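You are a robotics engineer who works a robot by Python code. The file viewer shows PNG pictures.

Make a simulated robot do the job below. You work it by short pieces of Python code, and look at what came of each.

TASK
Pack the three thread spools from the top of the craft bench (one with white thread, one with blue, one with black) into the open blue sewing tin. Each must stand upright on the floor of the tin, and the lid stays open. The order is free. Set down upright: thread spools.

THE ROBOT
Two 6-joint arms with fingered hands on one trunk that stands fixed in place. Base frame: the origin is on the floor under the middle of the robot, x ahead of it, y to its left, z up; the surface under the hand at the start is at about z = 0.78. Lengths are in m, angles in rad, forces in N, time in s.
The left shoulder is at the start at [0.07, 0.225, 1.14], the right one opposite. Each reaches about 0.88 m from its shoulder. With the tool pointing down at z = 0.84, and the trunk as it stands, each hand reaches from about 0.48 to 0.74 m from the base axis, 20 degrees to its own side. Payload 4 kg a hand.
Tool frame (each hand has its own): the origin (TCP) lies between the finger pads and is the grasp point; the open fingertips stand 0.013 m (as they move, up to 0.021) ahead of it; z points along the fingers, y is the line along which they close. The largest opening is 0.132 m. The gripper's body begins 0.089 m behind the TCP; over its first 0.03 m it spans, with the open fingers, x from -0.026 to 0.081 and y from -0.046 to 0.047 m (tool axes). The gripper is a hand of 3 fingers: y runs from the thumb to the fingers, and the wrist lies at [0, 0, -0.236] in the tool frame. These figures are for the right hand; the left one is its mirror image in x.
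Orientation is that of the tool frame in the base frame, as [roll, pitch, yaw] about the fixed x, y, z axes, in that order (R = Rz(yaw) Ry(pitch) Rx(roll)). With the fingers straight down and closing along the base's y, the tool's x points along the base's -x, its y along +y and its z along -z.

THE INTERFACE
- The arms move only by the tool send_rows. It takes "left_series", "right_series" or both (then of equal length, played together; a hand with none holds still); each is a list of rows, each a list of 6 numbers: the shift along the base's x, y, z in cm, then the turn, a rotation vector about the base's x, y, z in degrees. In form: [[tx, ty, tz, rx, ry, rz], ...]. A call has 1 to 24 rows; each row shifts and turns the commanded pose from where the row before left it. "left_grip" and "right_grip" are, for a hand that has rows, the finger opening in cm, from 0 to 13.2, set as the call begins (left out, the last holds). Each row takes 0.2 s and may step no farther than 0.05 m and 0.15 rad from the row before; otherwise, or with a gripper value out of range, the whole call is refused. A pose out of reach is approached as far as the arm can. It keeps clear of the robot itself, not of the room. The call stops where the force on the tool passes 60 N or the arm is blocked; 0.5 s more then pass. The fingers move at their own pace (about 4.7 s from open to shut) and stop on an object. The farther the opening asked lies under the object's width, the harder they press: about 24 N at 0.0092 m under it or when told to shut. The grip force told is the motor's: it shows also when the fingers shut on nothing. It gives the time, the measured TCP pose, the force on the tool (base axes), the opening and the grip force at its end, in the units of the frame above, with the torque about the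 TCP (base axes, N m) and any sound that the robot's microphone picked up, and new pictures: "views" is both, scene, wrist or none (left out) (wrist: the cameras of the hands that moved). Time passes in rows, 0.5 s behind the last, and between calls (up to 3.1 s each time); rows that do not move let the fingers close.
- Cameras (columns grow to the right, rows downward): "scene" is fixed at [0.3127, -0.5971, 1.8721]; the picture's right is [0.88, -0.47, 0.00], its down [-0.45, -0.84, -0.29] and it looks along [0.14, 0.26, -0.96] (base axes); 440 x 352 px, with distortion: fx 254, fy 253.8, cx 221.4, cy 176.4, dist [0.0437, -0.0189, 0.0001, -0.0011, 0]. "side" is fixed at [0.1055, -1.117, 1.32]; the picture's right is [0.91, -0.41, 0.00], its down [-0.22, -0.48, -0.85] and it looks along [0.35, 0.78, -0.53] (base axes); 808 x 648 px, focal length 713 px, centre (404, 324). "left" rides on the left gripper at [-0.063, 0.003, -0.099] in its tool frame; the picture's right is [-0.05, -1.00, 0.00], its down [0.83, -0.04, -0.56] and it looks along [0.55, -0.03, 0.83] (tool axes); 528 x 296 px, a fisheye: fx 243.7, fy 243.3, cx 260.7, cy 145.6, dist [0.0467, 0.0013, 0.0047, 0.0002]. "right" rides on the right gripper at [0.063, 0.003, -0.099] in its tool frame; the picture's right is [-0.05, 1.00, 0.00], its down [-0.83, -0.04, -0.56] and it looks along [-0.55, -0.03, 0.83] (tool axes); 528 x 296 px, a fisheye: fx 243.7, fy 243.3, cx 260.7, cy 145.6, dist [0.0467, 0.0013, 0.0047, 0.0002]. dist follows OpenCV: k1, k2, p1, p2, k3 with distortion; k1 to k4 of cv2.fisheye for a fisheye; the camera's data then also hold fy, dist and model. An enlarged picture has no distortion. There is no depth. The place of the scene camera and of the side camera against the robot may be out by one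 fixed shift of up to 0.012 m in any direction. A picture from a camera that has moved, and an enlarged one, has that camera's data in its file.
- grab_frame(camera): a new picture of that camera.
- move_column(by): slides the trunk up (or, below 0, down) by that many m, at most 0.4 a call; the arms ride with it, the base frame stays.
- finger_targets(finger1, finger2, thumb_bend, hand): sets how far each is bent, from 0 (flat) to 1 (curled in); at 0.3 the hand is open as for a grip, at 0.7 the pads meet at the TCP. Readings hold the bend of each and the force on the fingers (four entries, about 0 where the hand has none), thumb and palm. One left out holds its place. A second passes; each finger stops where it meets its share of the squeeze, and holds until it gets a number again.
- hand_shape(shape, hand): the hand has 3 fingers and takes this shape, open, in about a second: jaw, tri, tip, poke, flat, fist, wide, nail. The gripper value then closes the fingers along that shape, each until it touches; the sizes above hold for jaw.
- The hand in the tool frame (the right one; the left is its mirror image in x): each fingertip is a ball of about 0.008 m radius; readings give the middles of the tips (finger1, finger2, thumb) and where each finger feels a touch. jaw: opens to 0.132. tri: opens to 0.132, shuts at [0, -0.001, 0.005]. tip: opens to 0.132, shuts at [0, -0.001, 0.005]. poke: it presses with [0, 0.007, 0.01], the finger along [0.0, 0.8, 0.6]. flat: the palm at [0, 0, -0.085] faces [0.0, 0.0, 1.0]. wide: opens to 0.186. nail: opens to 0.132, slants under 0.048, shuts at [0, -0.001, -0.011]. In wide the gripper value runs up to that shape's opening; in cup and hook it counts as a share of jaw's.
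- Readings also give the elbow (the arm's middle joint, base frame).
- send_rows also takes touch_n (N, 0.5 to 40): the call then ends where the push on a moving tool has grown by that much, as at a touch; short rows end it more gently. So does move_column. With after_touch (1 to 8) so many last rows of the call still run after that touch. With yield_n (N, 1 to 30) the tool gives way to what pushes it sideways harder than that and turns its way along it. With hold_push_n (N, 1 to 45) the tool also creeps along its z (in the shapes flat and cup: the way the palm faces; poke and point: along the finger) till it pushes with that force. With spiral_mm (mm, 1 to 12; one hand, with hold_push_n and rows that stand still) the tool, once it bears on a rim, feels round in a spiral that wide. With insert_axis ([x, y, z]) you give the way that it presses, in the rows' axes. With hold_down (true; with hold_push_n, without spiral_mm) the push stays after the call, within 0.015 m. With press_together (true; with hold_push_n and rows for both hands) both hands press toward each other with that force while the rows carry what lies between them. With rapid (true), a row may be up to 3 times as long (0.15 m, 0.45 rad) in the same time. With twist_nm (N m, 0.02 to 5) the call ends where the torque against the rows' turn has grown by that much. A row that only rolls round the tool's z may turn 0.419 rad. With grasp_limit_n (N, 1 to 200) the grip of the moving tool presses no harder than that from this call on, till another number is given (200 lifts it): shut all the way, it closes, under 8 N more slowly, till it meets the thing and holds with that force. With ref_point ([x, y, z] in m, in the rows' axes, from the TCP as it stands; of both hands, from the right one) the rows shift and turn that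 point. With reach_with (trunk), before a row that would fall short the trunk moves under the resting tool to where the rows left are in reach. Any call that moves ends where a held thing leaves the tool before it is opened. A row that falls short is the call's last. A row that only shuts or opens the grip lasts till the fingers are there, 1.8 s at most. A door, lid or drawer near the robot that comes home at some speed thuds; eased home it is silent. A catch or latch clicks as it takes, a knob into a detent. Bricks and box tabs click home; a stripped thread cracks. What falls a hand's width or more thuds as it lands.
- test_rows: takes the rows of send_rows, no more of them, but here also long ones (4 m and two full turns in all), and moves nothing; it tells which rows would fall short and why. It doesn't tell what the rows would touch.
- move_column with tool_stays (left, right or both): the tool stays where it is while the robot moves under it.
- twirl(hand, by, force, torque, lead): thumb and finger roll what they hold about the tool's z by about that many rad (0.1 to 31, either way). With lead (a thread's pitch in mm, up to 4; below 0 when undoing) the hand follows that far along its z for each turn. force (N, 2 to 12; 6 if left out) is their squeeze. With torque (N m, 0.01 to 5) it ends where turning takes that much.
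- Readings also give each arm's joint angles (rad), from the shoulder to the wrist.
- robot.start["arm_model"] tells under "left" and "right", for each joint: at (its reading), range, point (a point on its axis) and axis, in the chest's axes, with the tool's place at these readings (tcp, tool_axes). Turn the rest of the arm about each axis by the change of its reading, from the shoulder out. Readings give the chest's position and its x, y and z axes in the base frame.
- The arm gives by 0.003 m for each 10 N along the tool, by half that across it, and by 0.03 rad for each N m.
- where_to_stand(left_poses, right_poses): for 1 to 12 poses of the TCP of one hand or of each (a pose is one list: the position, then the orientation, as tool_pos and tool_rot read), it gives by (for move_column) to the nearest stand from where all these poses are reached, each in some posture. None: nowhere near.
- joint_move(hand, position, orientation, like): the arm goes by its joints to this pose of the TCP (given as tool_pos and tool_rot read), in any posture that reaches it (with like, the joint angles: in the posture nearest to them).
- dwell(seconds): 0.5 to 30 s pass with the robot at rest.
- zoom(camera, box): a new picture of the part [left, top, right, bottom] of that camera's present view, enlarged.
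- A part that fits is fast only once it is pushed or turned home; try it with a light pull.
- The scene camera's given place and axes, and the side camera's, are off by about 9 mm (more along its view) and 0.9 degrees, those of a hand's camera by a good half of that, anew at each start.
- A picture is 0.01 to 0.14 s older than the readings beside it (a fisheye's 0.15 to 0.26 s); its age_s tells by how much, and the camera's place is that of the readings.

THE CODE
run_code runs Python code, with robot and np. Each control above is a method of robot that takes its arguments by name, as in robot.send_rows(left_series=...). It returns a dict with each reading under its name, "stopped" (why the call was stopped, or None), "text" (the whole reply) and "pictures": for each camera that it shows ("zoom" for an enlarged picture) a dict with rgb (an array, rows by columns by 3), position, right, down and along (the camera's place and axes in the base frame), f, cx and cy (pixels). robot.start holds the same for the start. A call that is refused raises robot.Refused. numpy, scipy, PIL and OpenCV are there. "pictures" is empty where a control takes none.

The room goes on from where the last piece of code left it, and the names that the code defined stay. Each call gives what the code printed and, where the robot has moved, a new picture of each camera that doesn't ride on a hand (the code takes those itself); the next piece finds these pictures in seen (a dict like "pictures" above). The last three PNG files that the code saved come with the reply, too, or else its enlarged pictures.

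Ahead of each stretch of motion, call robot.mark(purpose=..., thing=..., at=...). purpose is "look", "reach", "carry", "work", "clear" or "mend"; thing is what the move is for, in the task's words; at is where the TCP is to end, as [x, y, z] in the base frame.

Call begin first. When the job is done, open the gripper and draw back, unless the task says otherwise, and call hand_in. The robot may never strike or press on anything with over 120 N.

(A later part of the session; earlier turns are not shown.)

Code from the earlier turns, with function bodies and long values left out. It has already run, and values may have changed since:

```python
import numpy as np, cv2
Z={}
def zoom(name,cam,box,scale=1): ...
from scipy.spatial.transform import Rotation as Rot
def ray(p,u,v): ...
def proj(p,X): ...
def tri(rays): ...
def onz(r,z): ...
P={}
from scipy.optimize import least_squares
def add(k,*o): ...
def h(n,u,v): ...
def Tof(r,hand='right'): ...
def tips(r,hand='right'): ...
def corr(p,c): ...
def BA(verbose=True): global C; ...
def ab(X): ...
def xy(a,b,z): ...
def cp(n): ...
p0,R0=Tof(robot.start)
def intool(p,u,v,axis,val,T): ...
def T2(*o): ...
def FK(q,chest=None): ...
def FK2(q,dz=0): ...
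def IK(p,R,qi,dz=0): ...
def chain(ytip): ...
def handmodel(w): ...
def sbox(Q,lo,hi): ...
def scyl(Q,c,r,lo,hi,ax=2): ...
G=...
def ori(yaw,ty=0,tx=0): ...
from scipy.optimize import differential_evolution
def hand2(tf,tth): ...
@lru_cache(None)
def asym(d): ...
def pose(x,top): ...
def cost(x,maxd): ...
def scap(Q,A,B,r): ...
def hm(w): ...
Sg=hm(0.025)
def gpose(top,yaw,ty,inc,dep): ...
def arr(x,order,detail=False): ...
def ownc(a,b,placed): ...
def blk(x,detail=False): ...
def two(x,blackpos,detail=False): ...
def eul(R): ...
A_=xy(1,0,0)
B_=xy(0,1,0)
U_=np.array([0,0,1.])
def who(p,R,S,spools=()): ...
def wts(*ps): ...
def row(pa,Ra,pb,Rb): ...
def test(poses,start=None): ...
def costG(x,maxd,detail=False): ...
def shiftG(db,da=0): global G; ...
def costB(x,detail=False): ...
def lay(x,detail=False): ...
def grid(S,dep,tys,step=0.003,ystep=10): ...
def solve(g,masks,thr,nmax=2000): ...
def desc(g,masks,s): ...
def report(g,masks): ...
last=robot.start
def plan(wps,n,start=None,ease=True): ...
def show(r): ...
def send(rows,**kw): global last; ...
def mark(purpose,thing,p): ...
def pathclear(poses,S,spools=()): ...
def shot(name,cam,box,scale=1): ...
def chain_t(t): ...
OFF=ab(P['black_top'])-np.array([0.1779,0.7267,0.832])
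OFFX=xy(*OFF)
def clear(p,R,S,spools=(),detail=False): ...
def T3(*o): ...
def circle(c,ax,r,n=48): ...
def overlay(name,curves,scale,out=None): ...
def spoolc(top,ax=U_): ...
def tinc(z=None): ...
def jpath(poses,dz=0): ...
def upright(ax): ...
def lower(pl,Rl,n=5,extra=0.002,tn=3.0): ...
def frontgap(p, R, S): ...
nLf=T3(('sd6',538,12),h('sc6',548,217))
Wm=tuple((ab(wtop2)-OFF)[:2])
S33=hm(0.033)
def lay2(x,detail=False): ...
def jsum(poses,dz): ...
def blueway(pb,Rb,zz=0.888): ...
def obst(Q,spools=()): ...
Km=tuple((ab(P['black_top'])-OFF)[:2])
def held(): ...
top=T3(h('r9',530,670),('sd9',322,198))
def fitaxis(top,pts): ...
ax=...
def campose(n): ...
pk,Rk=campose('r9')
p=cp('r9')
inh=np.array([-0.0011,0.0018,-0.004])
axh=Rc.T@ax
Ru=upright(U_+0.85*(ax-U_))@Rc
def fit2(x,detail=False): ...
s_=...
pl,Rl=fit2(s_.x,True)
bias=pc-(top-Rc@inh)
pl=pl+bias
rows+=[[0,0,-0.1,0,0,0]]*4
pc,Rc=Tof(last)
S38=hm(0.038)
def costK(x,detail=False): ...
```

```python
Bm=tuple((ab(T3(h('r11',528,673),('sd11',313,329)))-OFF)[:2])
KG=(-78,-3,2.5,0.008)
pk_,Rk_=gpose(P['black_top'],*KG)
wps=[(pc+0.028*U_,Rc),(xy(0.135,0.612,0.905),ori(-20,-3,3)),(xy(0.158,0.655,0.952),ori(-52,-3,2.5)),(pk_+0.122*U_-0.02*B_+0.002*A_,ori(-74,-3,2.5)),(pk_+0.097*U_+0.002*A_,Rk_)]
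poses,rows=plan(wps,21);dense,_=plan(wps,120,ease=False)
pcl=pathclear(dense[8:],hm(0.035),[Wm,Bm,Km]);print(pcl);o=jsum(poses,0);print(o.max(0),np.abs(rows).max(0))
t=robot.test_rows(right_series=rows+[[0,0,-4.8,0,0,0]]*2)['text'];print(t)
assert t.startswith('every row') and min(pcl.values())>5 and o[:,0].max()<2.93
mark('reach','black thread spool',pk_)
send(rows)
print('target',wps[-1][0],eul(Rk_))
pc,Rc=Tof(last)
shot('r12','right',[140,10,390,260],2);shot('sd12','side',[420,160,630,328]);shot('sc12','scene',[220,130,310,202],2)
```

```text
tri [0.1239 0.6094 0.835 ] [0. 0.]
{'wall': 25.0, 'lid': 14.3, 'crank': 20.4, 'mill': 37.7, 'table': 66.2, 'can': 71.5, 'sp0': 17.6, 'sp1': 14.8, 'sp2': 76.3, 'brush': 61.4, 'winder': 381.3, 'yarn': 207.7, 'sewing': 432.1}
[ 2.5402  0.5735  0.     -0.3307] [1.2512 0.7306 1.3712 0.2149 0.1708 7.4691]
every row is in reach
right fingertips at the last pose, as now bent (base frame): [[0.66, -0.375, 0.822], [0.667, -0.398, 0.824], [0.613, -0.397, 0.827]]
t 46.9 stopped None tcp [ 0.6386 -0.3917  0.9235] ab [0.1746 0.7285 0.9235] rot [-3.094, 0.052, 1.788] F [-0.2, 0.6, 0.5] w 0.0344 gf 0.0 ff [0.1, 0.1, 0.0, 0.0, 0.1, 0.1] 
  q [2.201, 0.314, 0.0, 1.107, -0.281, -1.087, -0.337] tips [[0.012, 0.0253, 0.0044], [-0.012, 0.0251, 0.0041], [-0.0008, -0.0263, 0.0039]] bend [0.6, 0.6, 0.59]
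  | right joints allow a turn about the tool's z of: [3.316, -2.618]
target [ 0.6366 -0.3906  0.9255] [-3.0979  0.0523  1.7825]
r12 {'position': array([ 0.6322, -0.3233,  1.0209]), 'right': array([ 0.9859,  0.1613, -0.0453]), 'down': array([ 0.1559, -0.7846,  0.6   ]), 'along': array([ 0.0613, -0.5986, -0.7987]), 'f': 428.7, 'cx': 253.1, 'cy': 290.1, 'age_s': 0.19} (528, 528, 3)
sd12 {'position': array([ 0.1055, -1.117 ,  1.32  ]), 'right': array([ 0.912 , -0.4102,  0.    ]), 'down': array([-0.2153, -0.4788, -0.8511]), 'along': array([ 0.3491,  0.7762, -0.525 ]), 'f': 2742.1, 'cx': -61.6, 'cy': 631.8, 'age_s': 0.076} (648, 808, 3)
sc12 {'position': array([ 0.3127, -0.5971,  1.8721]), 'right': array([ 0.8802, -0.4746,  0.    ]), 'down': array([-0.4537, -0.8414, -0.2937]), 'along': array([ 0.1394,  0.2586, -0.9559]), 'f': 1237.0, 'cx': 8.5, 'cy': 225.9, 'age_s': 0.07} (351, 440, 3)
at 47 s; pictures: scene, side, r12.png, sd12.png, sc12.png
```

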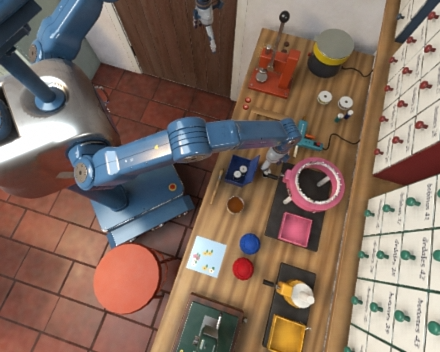

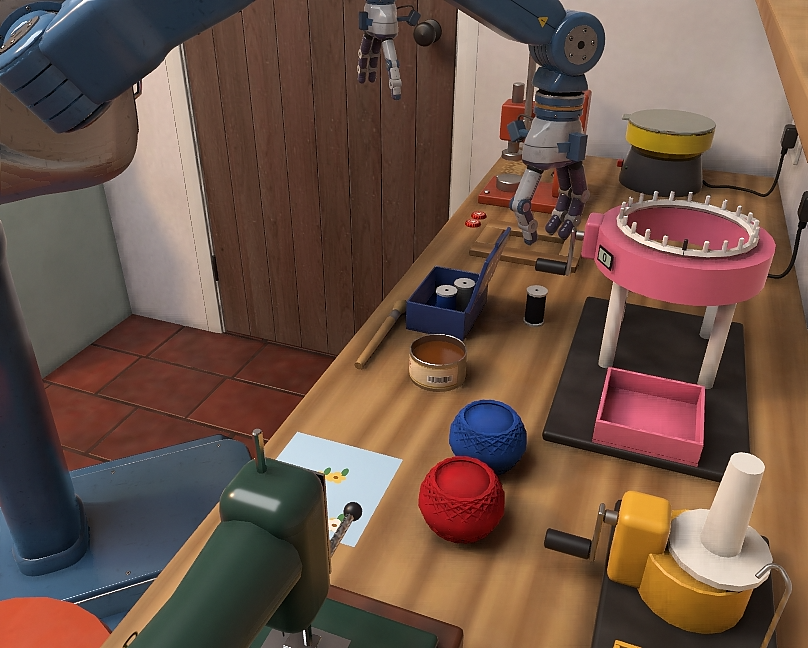

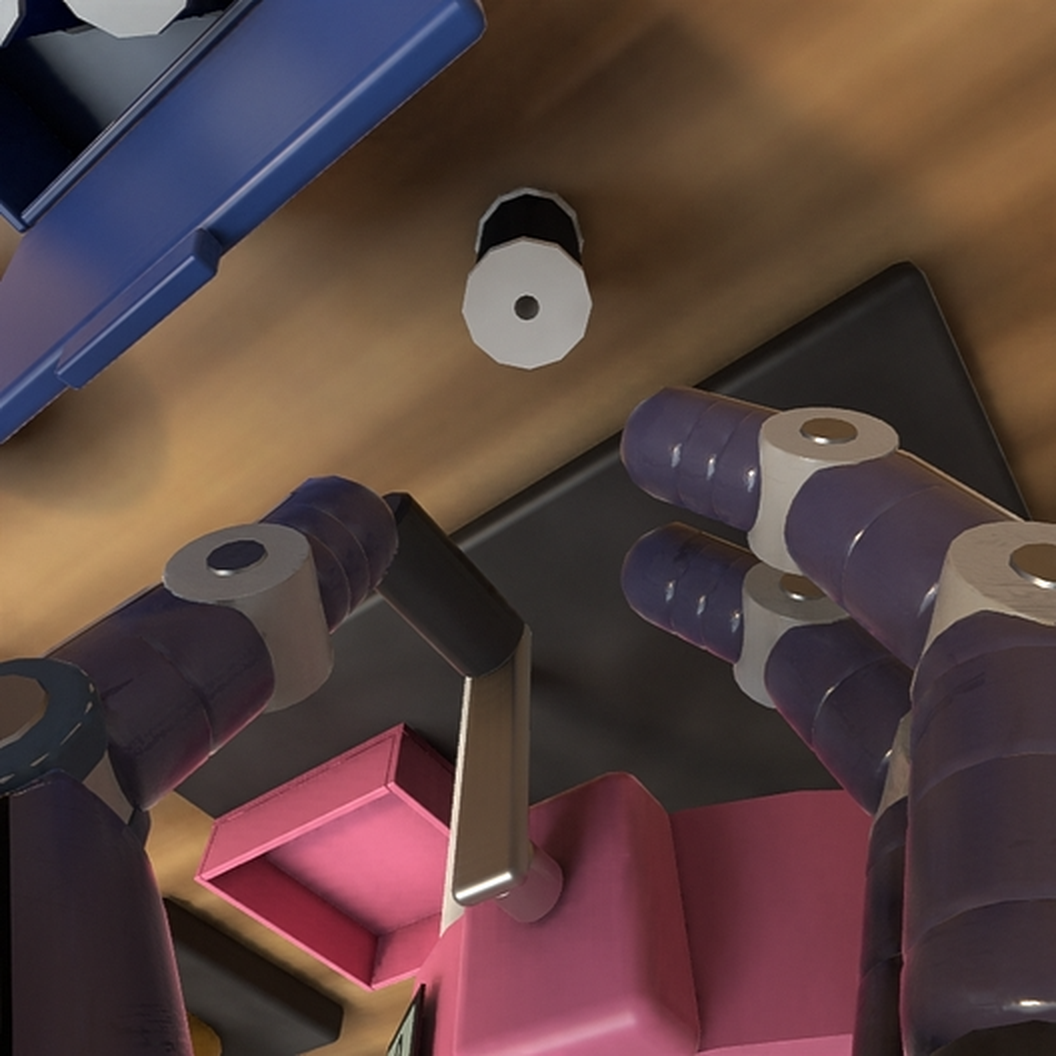

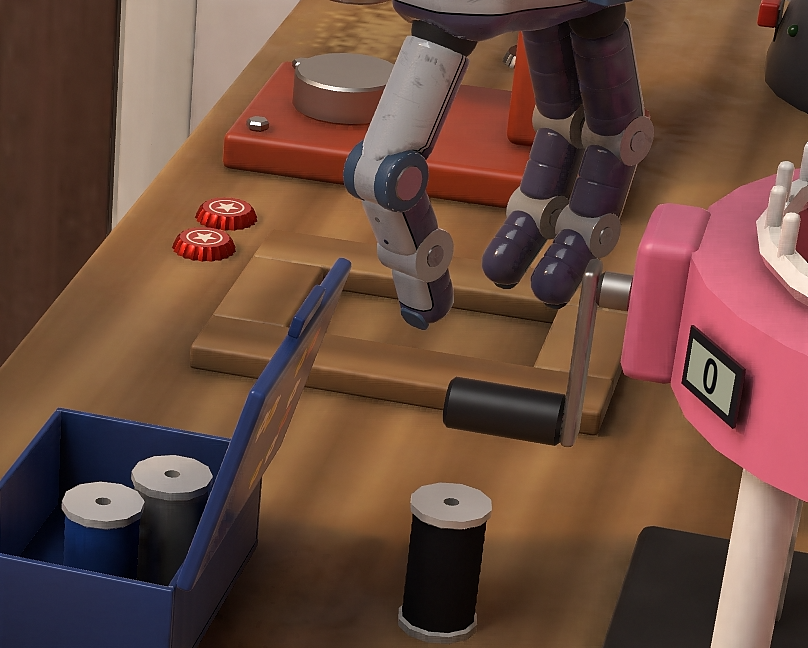

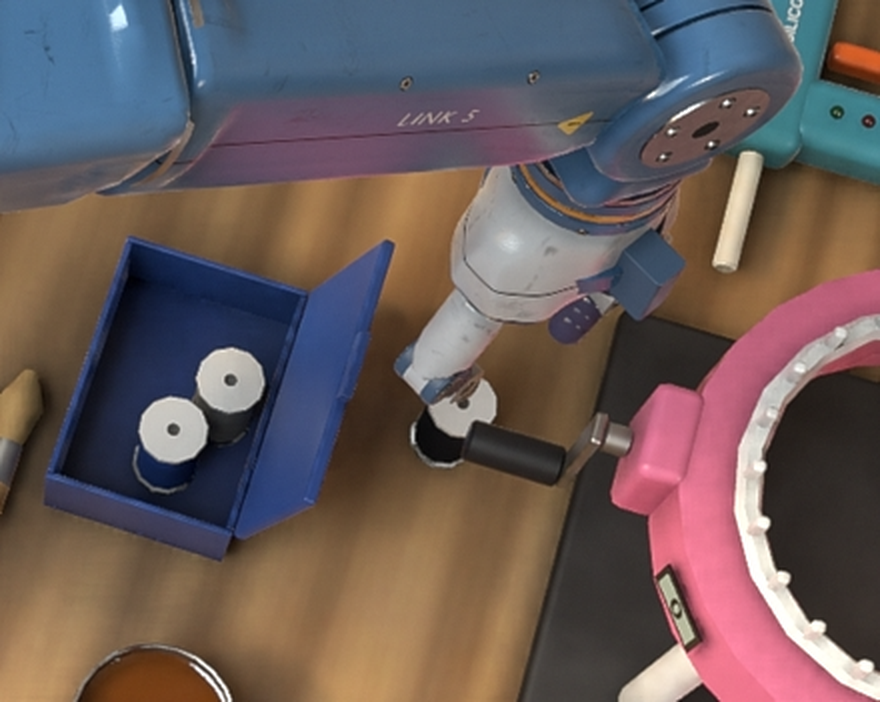

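```python
kt=T3(h('r12',526.5,307.5),('sd12',451.5,502));print(ab(P['black_top']),ab(onz(ray(cp('r12'),526.5/2,307.5/2),0.8325)))
print('crank top',T2(h('r12',484,890),('sd12',594,261)),ab(P['crank_top']))
print('lid far',T2(h('r12',470,14),('sd12',343,260)),ab(nLf))
print(campose('r12')[0],pc)
print([proj(cp('sd12'),t) for t in tips(last)],[proj(cp('sc12'),t)*2 for t in tips(last)])
wt3=T3(('sd12',172,474),h('sc12',231,380));bt3=T3(('sd12',103,501),h('sc12',173.5,429.5))
ca,cz=G['crank'];cb=G['cb']
cur=spoolc(P['black_top'])+[circle(xy(ca,cb+t,cz)+OFFX,B_,0.009) for t in (0,0.04)]
overlay('r12',cur,2)
```

```text
tri [0.177  0.7271 0.83  ] [0.1 0.1]
[0.1733 0.7275 0.8326] [0.1776 0.7263 0.8325]
crank top (array([0.1416, 0.7695, 0.9474]), array([0.001, 0.001])) [0.1421 0.7702 0.9473]
lid far (array([0.2085, 0.673 , 0.9053]), array([0.0002, 0.0002])) [0.2056 0.6744 0.9066]
[ 0.6398 -0.3912  0.9245] [ 0.6386 -0.3917  0.9235]
[array([503.3498, 260.1411]), array([553.7022, 278.5195]), array([428.0064, 299.1057])] [array([528.4608, 280.0971]), array([569.233 , 321.3724]), array([458.971 , 376.1189])]
   tri [0.1516 0.6271 0.8355] [0. 0.]
   tri [0.122  0.6096 0.836 ] [0.1 0.1]
at 47 s; pictures: r12_o.png
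```

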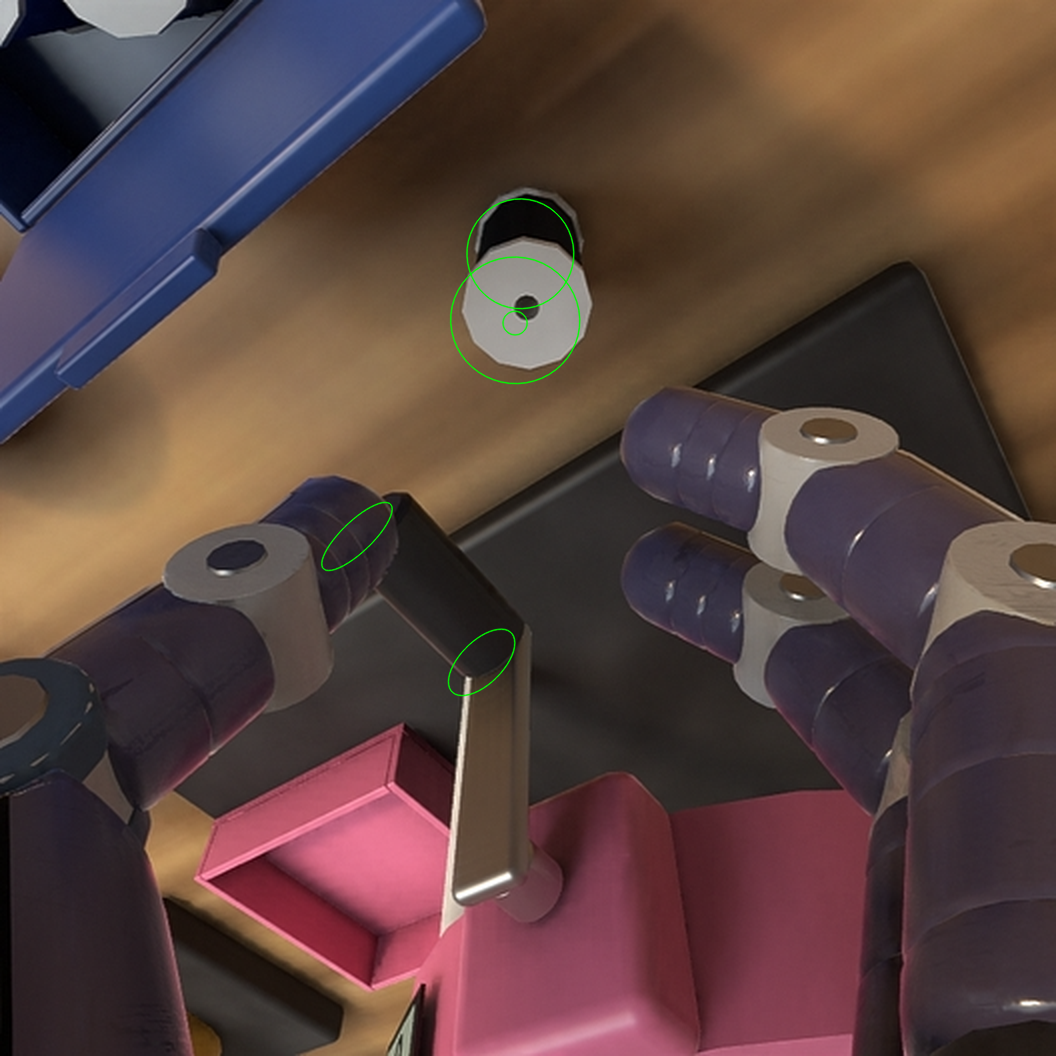

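```python
kt=xy(0.1753,0.7262,0.832)
pk_,Rk_=gpose(kt,*KG)
poses,rows=plan([(pk_+0.07*U_+0.003*A_,Rk_),(pk_+0.045*U_+0.002*A_,Rk_),(pk_+0.02*U_,Rk_),(pk_,Rk_)],12)
print(pathclear([(p-(kt-P['black_top']),R) for p,R in poses],hm(0.039),[Km]))
send(rows,right_grip=3.9,touch_n=4)
print('target',pk_,eul(Rk_))
pc,Rc=Tof(last)
shot('r13a','right',[160,40,360,240],2);shot('sd13a','side',[440,190,630,342]);shot('sc13a','scene',[225,135,305,199],2)
```

```text
{'wall': 47.8, 'lid': 6.9, 'crank': 7.1, 'mill': 16.5, 'table': 33.1, 'can': 109.9, 'sp0': 5.2, 'brush': 155.0, 'winder': 392.4, 'yarn': 224.5, 'sewing': 481.0}
t 51.4 stopped None tcp [ 0.6357 -0.3894  0.8305] ab [0.1742 0.7249 0.8305] rot [-3.094, 0.05, 1.779] F [-0.2, -0.1, 0.3] w 0.0392 gf 0.1 ff [0.0, 0.0, 0.1, 0.1, 0.0, 0.0] 
  q [2.025, 0.309, 0.0, 1.096, -0.246, -0.927, -0.339] tips [[0.0124, 0.0278, 0.0054], [-0.0117, 0.0269, 0.0063], [0.0003, -0.0296, 0.0045]] bend [0.58, 0.58, 0.58]
  | right joints allow a turn about the tool's z of: [3.316, -2.618]
target [ 0.6357 -0.3896  0.8279] [-3.0979  0.0523  1.7825]
r13a {'position': array([ 0.6297, -0.322 ,  0.9265]), 'right': array([ 0.9869,  0.1541, -0.0477]), 'down': array([ 0.1518, -0.7872,  0.5977]), 'along': array([ 0.0545, -0.5971, -0.8002]), 'f': 576.8, 'cx': 265.9, 'cy': 280.1, 'age_s': 0.186} (528, 528, 3)
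sd13a {'position': array([ 0.1055, -1.117 ,  1.32  ]), 'right': array([ 0.912 , -0.4102,  0.    ]), 'down': array([-0.2153, -0.4788, -0.8511]), 'along': array([ 0.3491,  0.7762, -0.525 ]), 'f': 3030.8, 'cx': -153.1, 'cy': 570.7, 'age_s': 0.106} (648, 808, 3)
sc13a {'position': array([ 0.3127, -0.5971,  1.8721]), 'right': array([ 0.8802, -0.4746,  0.    ]), 'down': array([-0.4537, -0.8414, -0.2937]), 'along': array([ 0.1394,  0.2586, -0.9559]), 'f': 1391.3, 'cx': -18.3, 'cy': 226.8, 'age_s': 0.1} (351, 440, 3)
at 51 s; pictures: scene, side, r13a.png, sd13a.png, sc13a.png
```

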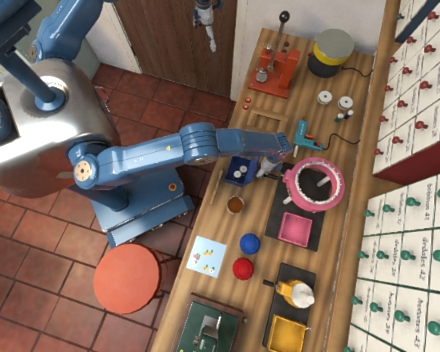

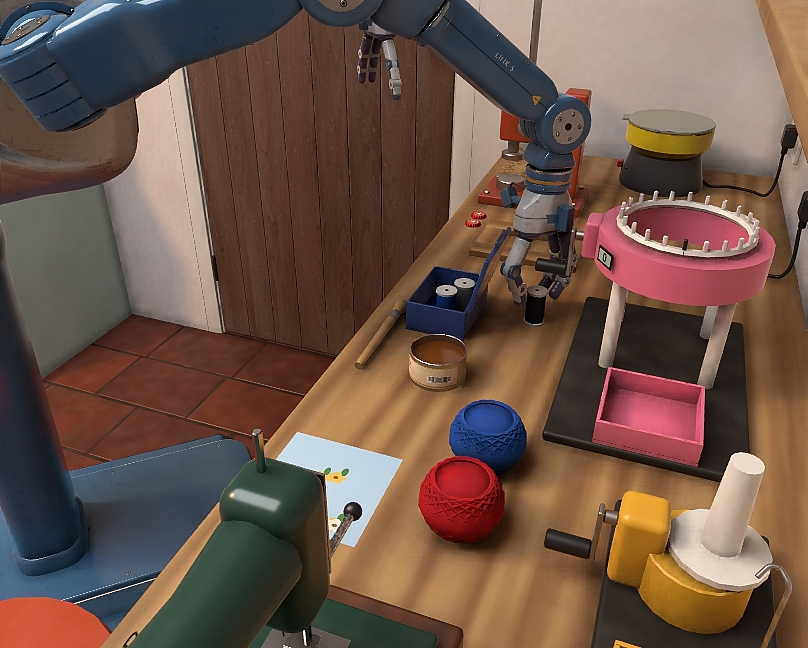

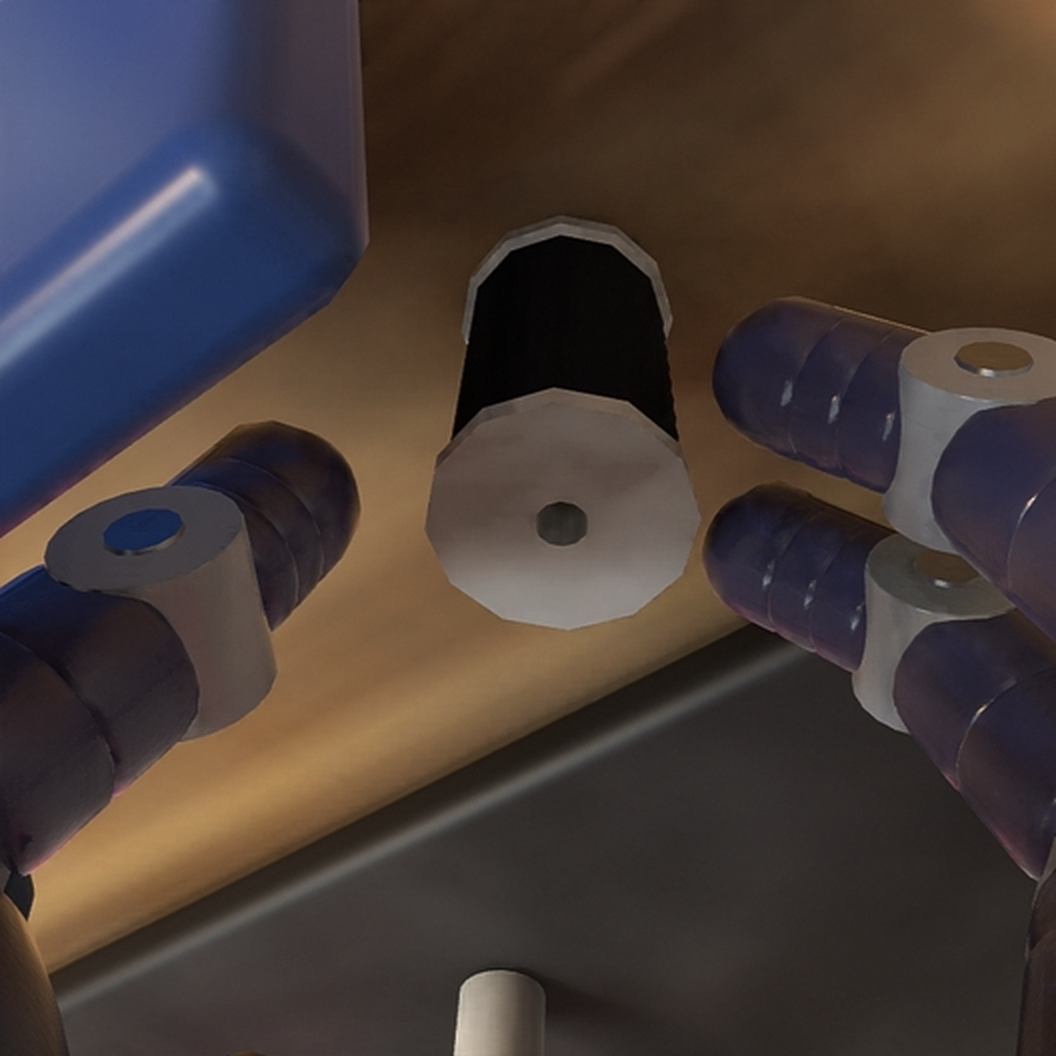

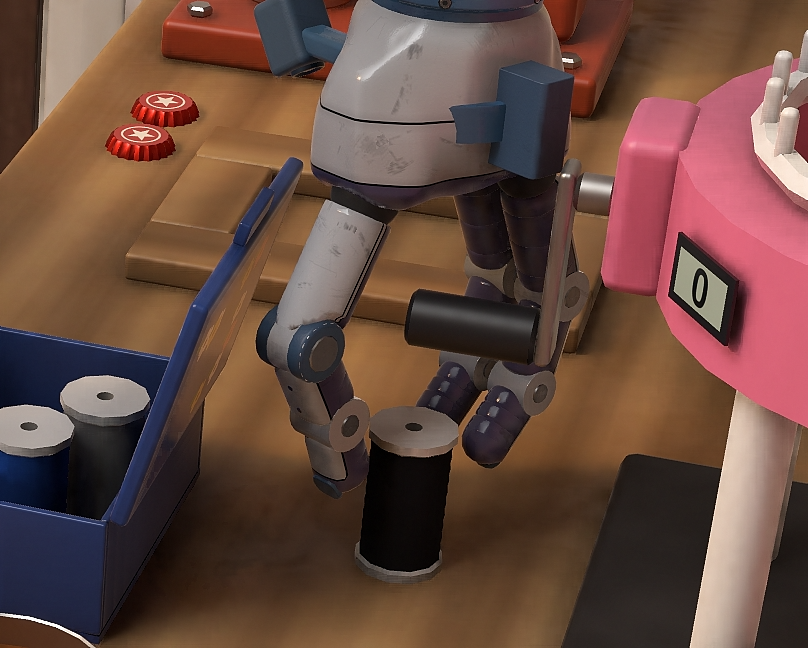

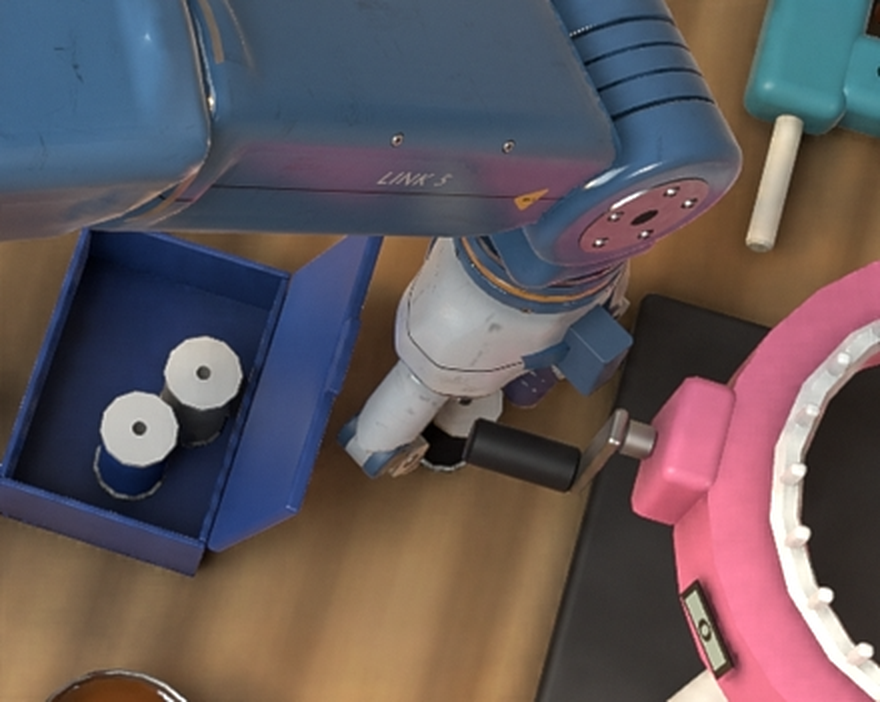

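```python
send([[0,0,-0.15,0,0,0]]+[[0,0,0,0,0,0]]*5,right_grip=0,grasp_limit_n=8)
pc,Rc=Tof(last)
shot('r13','right',[160,40,360,240],2);shot('sd13','side',[440,190,630,342]);shot('sc13','scene',[215,135,295,199],2)
```

```text
t 53.1 stopped None tcp [ 0.6353 -0.3898  0.8295] ab [0.1736 0.7249 0.8295] rot [-3.094, 0.05, 1.779] F [-0.3, -0.3, 0.8] w 0.0216 gf 5.3 ff [1.9, 2.7, 0.1, 0.1, 4.8, 0.0] 
  q [2.025, 0.309, 0.0, 1.098, -0.246, -0.923, -0.337] tips [[0.0119, 0.018, 0.0049], [-0.0125, 0.0173, 0.0062], [-0.0003, -0.0214, 0.0046]] bend [0.64, 0.64, 0.62]
  | right_touch: [[0.0077, 0.0121, 0.0055], [-0.0075, 0.0118, 0.0047], [0.0, -0.0141, 0.0043]]
  | right joints allow a turn about the tool's z of: [3.316, -2.618]
r13 {'position': array([ 0.6293, -0.3214,  0.9257]), 'right': array([ 0.987 ,  0.1537, -0.0457]), 'down': array([ 0.1504, -0.7878,  0.5973]), 'along': array([ 0.0559, -0.5964, -0.8007]), 'f': 576.8, 'cx': 265.9, 'cy': 280.1, 'age_s': 0.182} (528, 528, 3)
sd13 {'position': array([ 0.1055, -1.117 ,  1.32  ]), 'right': array([ 0.912 , -0.4102,  0.    ]), 'down': array([-0.2153, -0.4788, -0.8511]), 'along': array([ 0.3491,  0.7762, -0.525 ]), 'f': 3030.8, 'cx': -153.1, 'cy': 570.7, 'age_s': 0.101} (648, 808, 3)
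sc13 {'position': array([ 0.3127, -0.5971,  1.8721]), 'right': array([ 0.8802, -0.4746,  0.    ]), 'down': array([-0.4537, -0.8414, -0.2937]), 'along': array([ 0.1394,  0.2586, -0.9559]), 'f': 1393.0, 'cx': 36.1, 'cy': 226.6, 'age_s': 0.095} (351, 440, 3)
at 53 s; pictures: scene, side, r13.png, sd13.png, sc13.png
```

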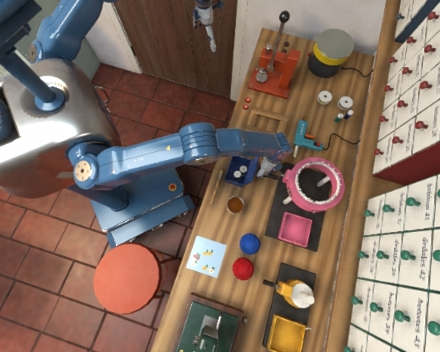

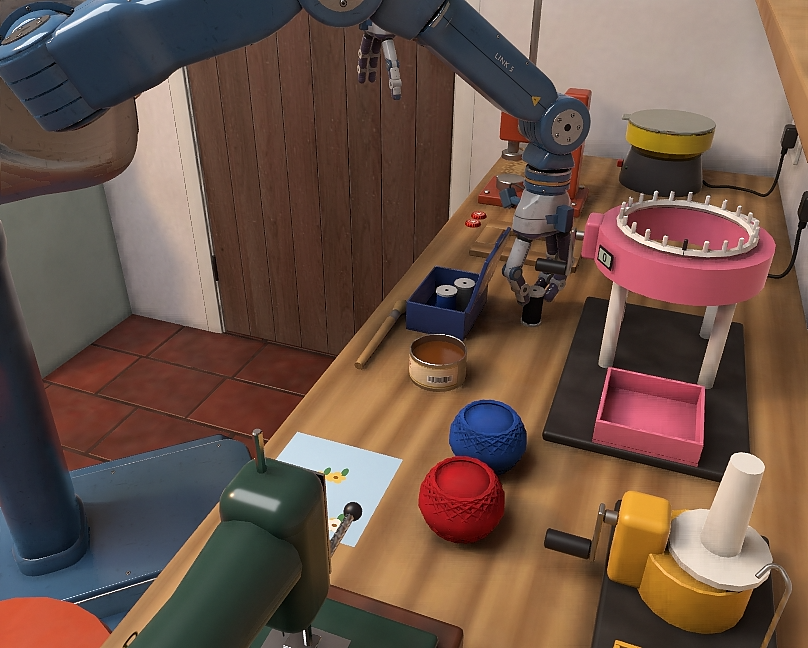

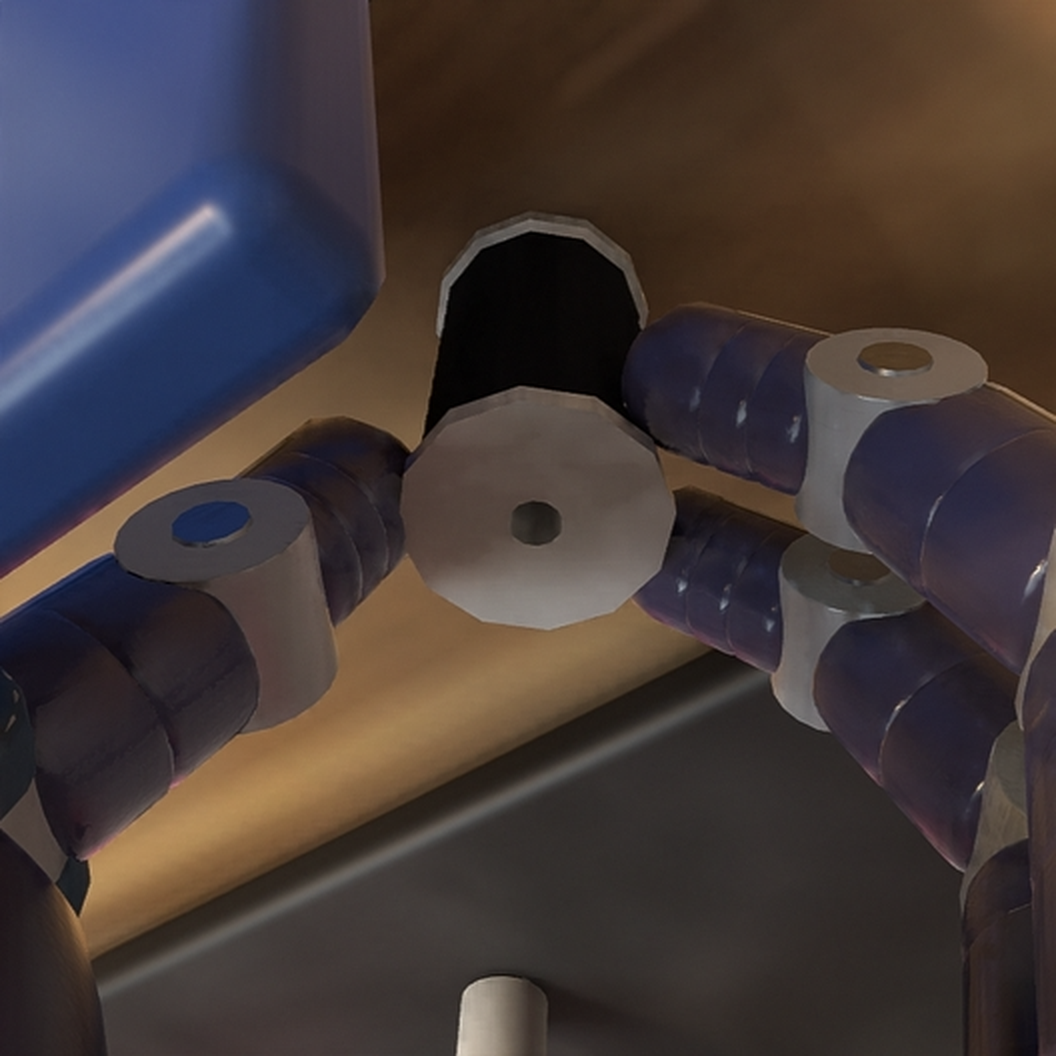

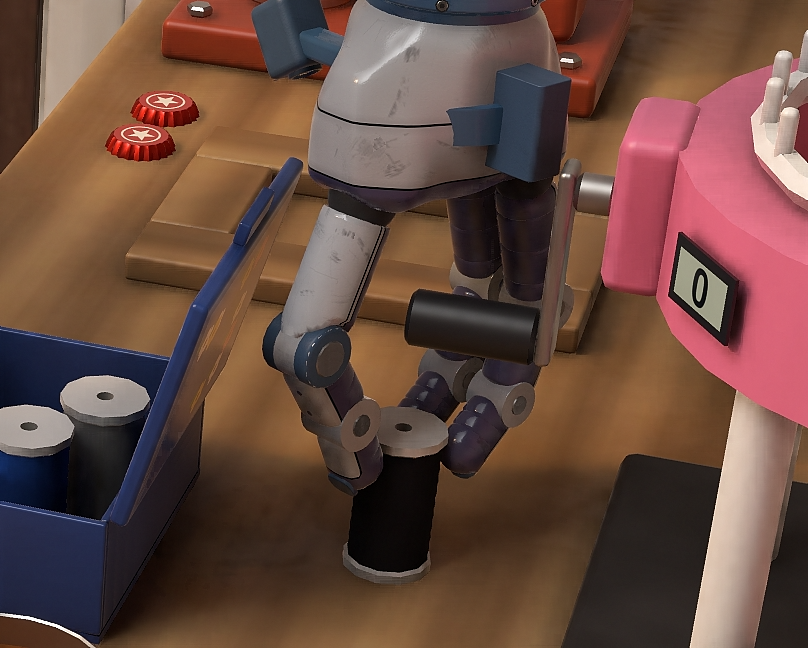

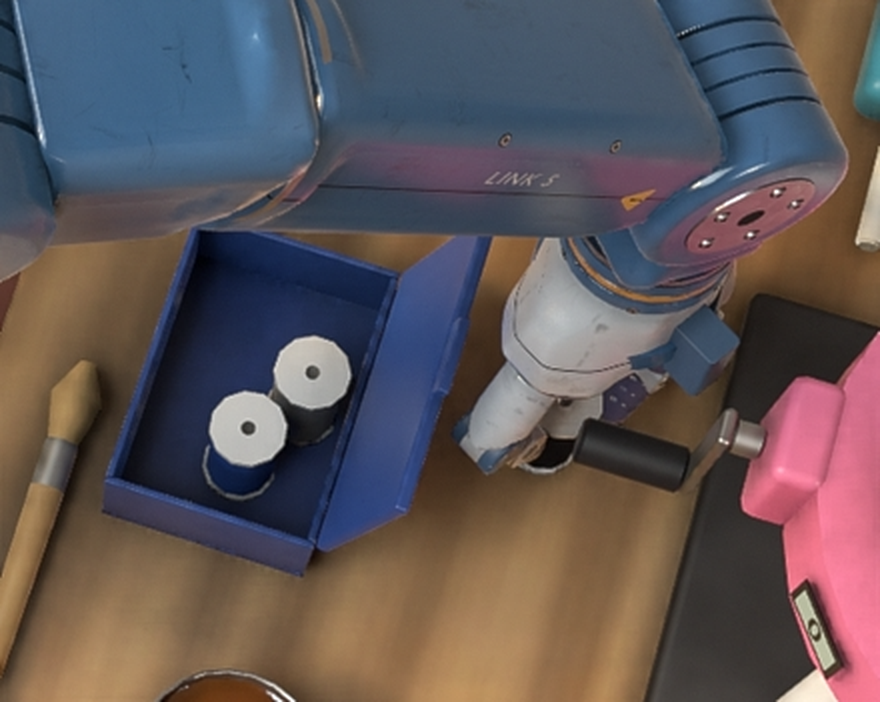

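```python
top=T3(h('r13',536,523),('sd13',403,427));inh=Rc.T@(top-pc);print(inh)
ax=fitaxis(top,[h('r13',530,211),h('r13',443,274),h('r13',629,257),('sd13',343,560),('sd13',386,584),('sd13',430,568)]);axh=Rc.T@ax
Ru=upright(ax)@Rc
def fit3(x,detail=False):
    R=Rot.from_euler('z',x[2],degrees=True).as_matrix()@Ru;p=xy(x[0],x[1],0.834)+OFFX-R@inh
    c=min(clear(p,R,S33,[Wm,Bm]),clear(p,R,Sg,[Wm,Bm]),ownc(x[0],x[1],[Wm,Bm]))
    if detail: print(x,c,ownc(x[0],x[1],[Wm,Bm]),clear(p,R,S33,[Wm,Bm],True));return p,R
    return -c
Sg=hm(0.023)
s_=differential_evolution(fit3,[(.15,.185),(.58,.60),(-10,35)],seed=0,maxiter=60,popsize=10,polish=False,recombination=0.9,tol=1e-3)
pl,Rl=fit3(s_.x,True)
Rm=Rot.from_euler('z',s_.x[2]/2,degrees=True).as_matrix()@Ru
wps=[(pc+0.03*U_+0.004*A_,Rc),(xy(0.205,0.722,0.91),Rc),(xy(0.243,0.675,0.948),Rm),(xy(0.205,0.612,0.925),Rl),(pl+0.06*U_,Rl)]
poses,rows=plan(wps,20);dense,_=plan(wps,120,ease=False)
pcl=pathclear(dense[4:],held(),[Wm,Bm]);print(pcl);o=jsum(poses,0);print(o.max(0))
t=robot.test_rows(right_series=rows)['text'];print(t)
assert t.startswith('every row') and min(pcl.values())>5 and o[:,0].max()<2.93
mark('carry','black thread spool',pl)
send(rows)
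print('target',pl+0.06*U_,eul(Rl))
pc,Rc=Tof(last)
shot('r14','right',[150,0,380,230],2);shot('sd14','side',[385,215,545,343]);shot('sc14','scene',[200,135,280,199],2)
for n,k in (('r14',2),('sd14',1),('sc14',2)): overlay(n,spoolc(pc+Rc@inh,Rc@axh)[:2]+tinc()[:1]+[circle(xy(*m,0.834)+OFFX,U_,0.015) for m in (Wm,Bm)],k,n)
```

```text
tri [0.1743 0.724  0.8309] [0. 0.]
[ 0.0011  0.     -0.0015]
   axis [0.0233 0.0032 1.    ] res [ 0.6  0.2  0.4 -0.1  1.5  0.5]
[ 0.1644  0.5867 15.2133] 0.006216975641080117 0.006269045197822471 {'wall': 6.2, 'lid': 32.2, 'crank': 105.5, 'mill': 153.1, 'table': 38.4, 'can': 98.5, 'sp0': 8.8, 'sp1': 6.3, 'brush': 40.3, 'winder': 433.8, 'yarn': 253.1, 'sewing': 463.2}
{'wall': 18.5, 'lid': 10.2, 'crank': 10.1, 'mill': 18.0, 'table': 8.5, 'can': 120.3, 'sp0': 12.8, 'sp1': 14.5, 'brush': 56.4, 'winder': 399.4, 'yarn': 233.5, 'sewing': 474.3}
[ 2.4809  0.5861  0.     -0.3052]
every row is in reach
right fingertips at the last pose, as now bent (base frame): [[0.54, -0.285, 0.886], [0.55, -0.306, 0.886], [0.511, -0.313, 0.888]]
t 58.0 stopped None tcp [ 0.5292 -0.303   0.8911] ab [0.1599 0.5885 0.8911] rot [-3.122, 0.054, 2.047] F [-0.1, 0.2, 0.4] w 0.0216 gf 6.0 ff [1.9, 2.9, 0.1, 0.1, 5.2, 0.0] 
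  q [2.478, 0.236, 0.0, 1.819, -0.401, -0.651, -0.304] tips [[0.0119, 0.018, 0.0049], [-0.0119, 0.0166, 0.0051], [-0.0003, -0.0214, 0.0046]] bend [0.64, 0.65, 0.62]
  | right_touch: [[0.0077, 0.012, 0.0047], [-0.008, 0.0121, 0.0051], [0.0002, -0.0136, 0.004]]
  | right joints allow a turn about the tool's z of: [3.316, -2.618]
target [ 0.5289 -0.3036  0.8932] [-3.1175  0.0517  2.0433]
r14 {'position': array([ 0.5033, -0.24  ,  0.9869]), 'right': array([ 0.9119,  0.41  , -0.0171]), 'down': array([ 0.3369, -0.7241,  0.6019]), 'along': array([ 0.2344, -0.5546, -0.7984]), 'f': 464.8, 'cx': 252.3, 'cy': 342.1, 'age_s': 0.172} (528, 528, 3)
sd14 {'position': array([ 0.1055, -1.117 ,  1.32  ]), 'right': array([ 0.912 , -0.4102,  0.    ]), 'down': array([-0.2153, -0.4788, -0.8511]), 'along': array([ 0.3491,  0.7762, -0.525 ]), 'f': 3599.1, 'cx': 95.9, 'cy': 551.2, 'age_s': 0.058} (648, 808, 3)
sc14 {'position': array([ 0.3127, -0.5971,  1.8721]), 'right': array([ 0.8802, -0.4746,  0.    ]), 'down': array([-0.4537, -0.8414, -0.2937]), 'along': array([ 0.1394,  0.2586, -0.9559]), 'f': 1393.0, 'cx': 118.3, 'cy': 226.6, 'age_s': 0.052} (351, 440, 3)
at 58 s; pictures: scene, side, r14.png, sd14.png, sc14.png
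```

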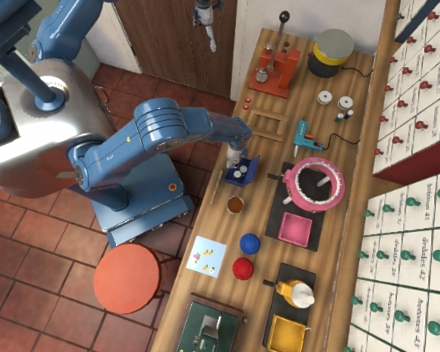

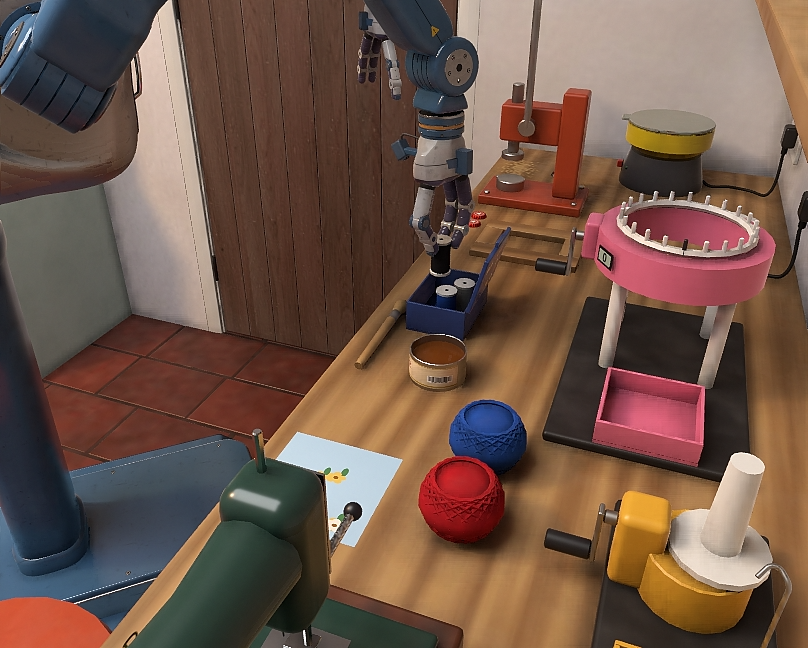

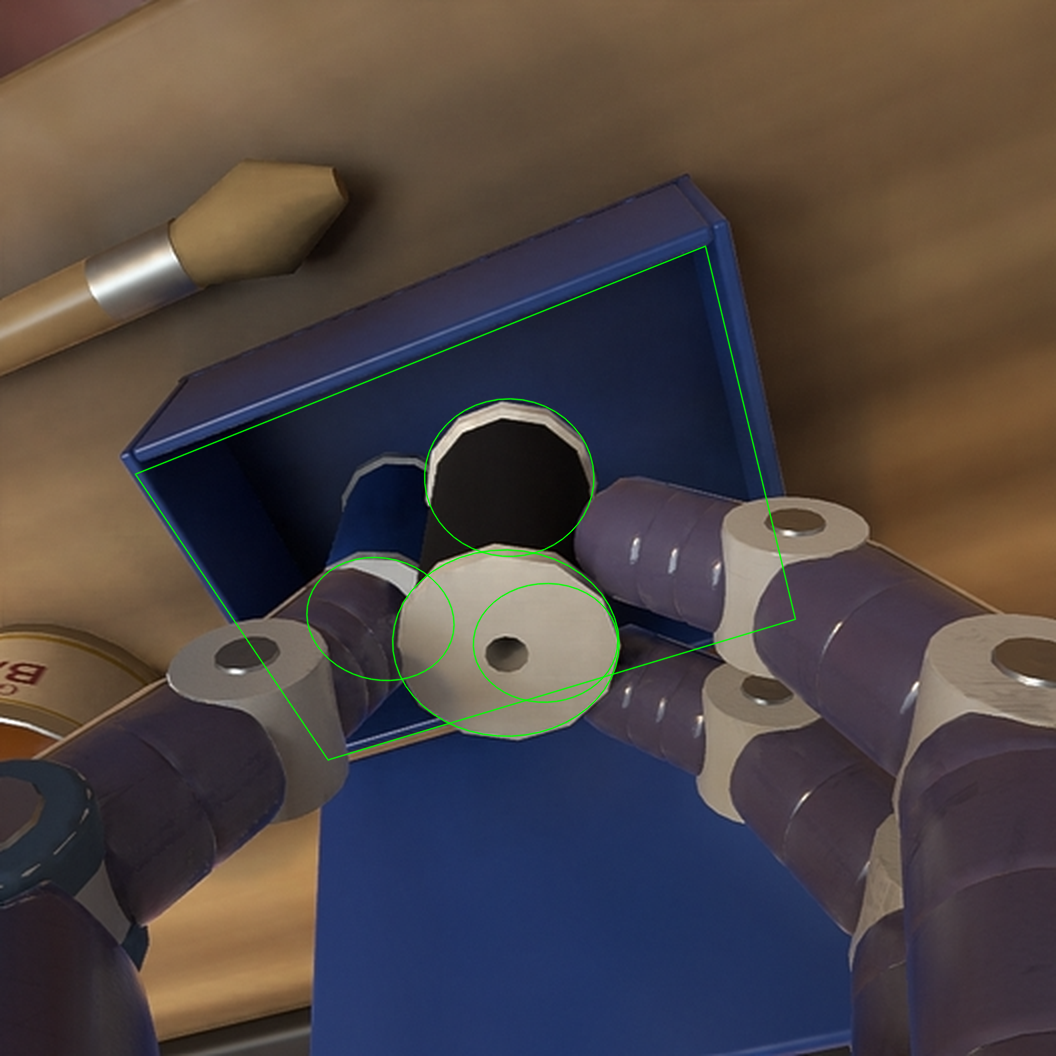

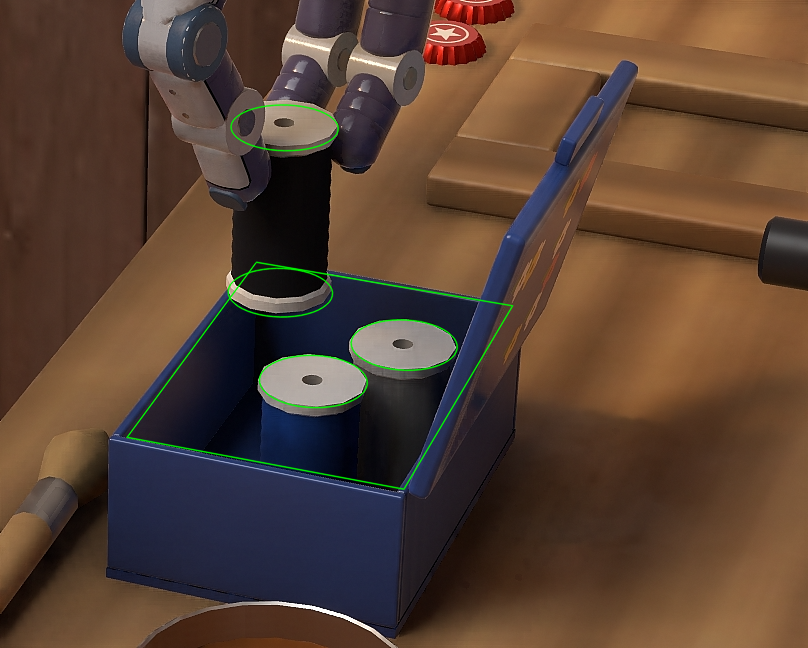

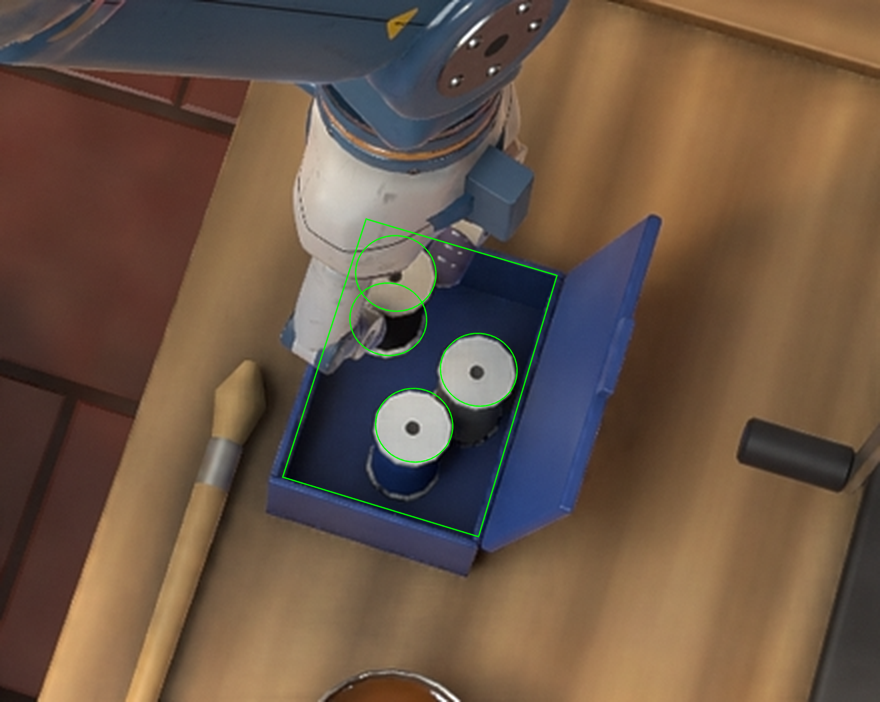

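```python
pl2=pl.copy();pl2[2]=0.8305
poses,rows=plan([(pl2+0.003*U_,Rc)],11,ease=False)
rows+=[[0,0,-0.1,0,0,0]]*5
send(rows,touch_n=3)
print('target',pl2)
pc,Rc=Tof(last)
shot('r15','right',[150,0,380,230],2);shot('sd15','side',[385,225,545,353]);shot('sc15','scene',[200,135,280,199],2)
print(clear(pc,Rc,hm(0.035),[Wm,Bm],True))
```

```text
t 62.1 stopped stopped in row 16 (right hand): the force on the tool changed by as much as was asked; the commanded pose now lies on the row's line, as far along as the tool got tcp [ 0.5286 -0.3029  0.8321] ab [0.1596 0.588  0.8321] rot [-3.122, 0.054, 2.045] F [0.3, -0.4, -0.1] w 0.022 gf 6.7 ff [2.2, 3.7, 0.0, 0.0, 5.9, 0.0] 
  q [2.334, 0.232, 0.0, 1.798, -0.431, -0.527, -0.272] tips [[0.0119, 0.0165, 0.0053], [-0.0115, 0.016, 0.0051], [-0.0003, -0.0214, 0.0046]] bend [0.64, 0.65, 0.62]
  | right_touch: [[0.0082, 0.0115, 0.0056], [-0.0094, 0.0119, 0.005], [0.0, -0.0146, 0.0035]]
  | right joints allow a turn about the tool's z of: [3.316, -2.618]
  | stopped in row 16 (right hand): the force on the tool changed by as much as was asked; the commanded pose now lies on the row's line, as far along as the tool got
target [ 0.5289 -0.3036  0.8305]
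r15 {'position': array([ 0.501 , -0.2403,  0.9279]), 'right': array([ 0.9117,  0.4105, -0.0175]), 'down': array([ 0.338 , -0.7251,  0.6001]), 'along': array([ 0.2336, -0.553 , -0.7998]), 'f': 464.8, 'cx': 252.3, 'cy': 342.1, 'age_s': 0.171} (528, 528, 3)
sd15 {'position': array([ 0.1055, -1.117 ,  1.32  ]), 'right': array([ 0.912 , -0.4102,  0.    ]), 'down': array([-0.2153, -0.4788, -0.8511]), 'along': array([ 0.3491,  0.7762, -0.525 ]), 'f': 3599.1, 'cx': 95.9, 'cy': 500.8, 'age_s': 0.057} (648, 808, 3)
sc15 {'position': array([ 0.3127, -0.5971,  1.8721]), 'right': array([ 0.8802, -0.4746,  0.    ]), 'down': array([-0.4537, -0.8414, -0.2937]), 'along': array([ 0.1394,  0.2586, -0.9559]), 'f': 1393.0, 'cx': 118.3, 'cy': 226.6, 'age_s': 0.051} (351, 440, 3)
{'wall': 4.8, 'lid': 32.6, 'crank': 106.1, 'mill': 154.2, 'table': 37.3, 'can': 98.3, 'sp0': 10.1, 'sp1': 7.0, 'brush': 38.8, 'winder': 433.8, 'yarn': 253.0, 'sewing': 462.7}
at 62 s; pictures: scene, side, r15.png, sd15.png, sc15.png
```

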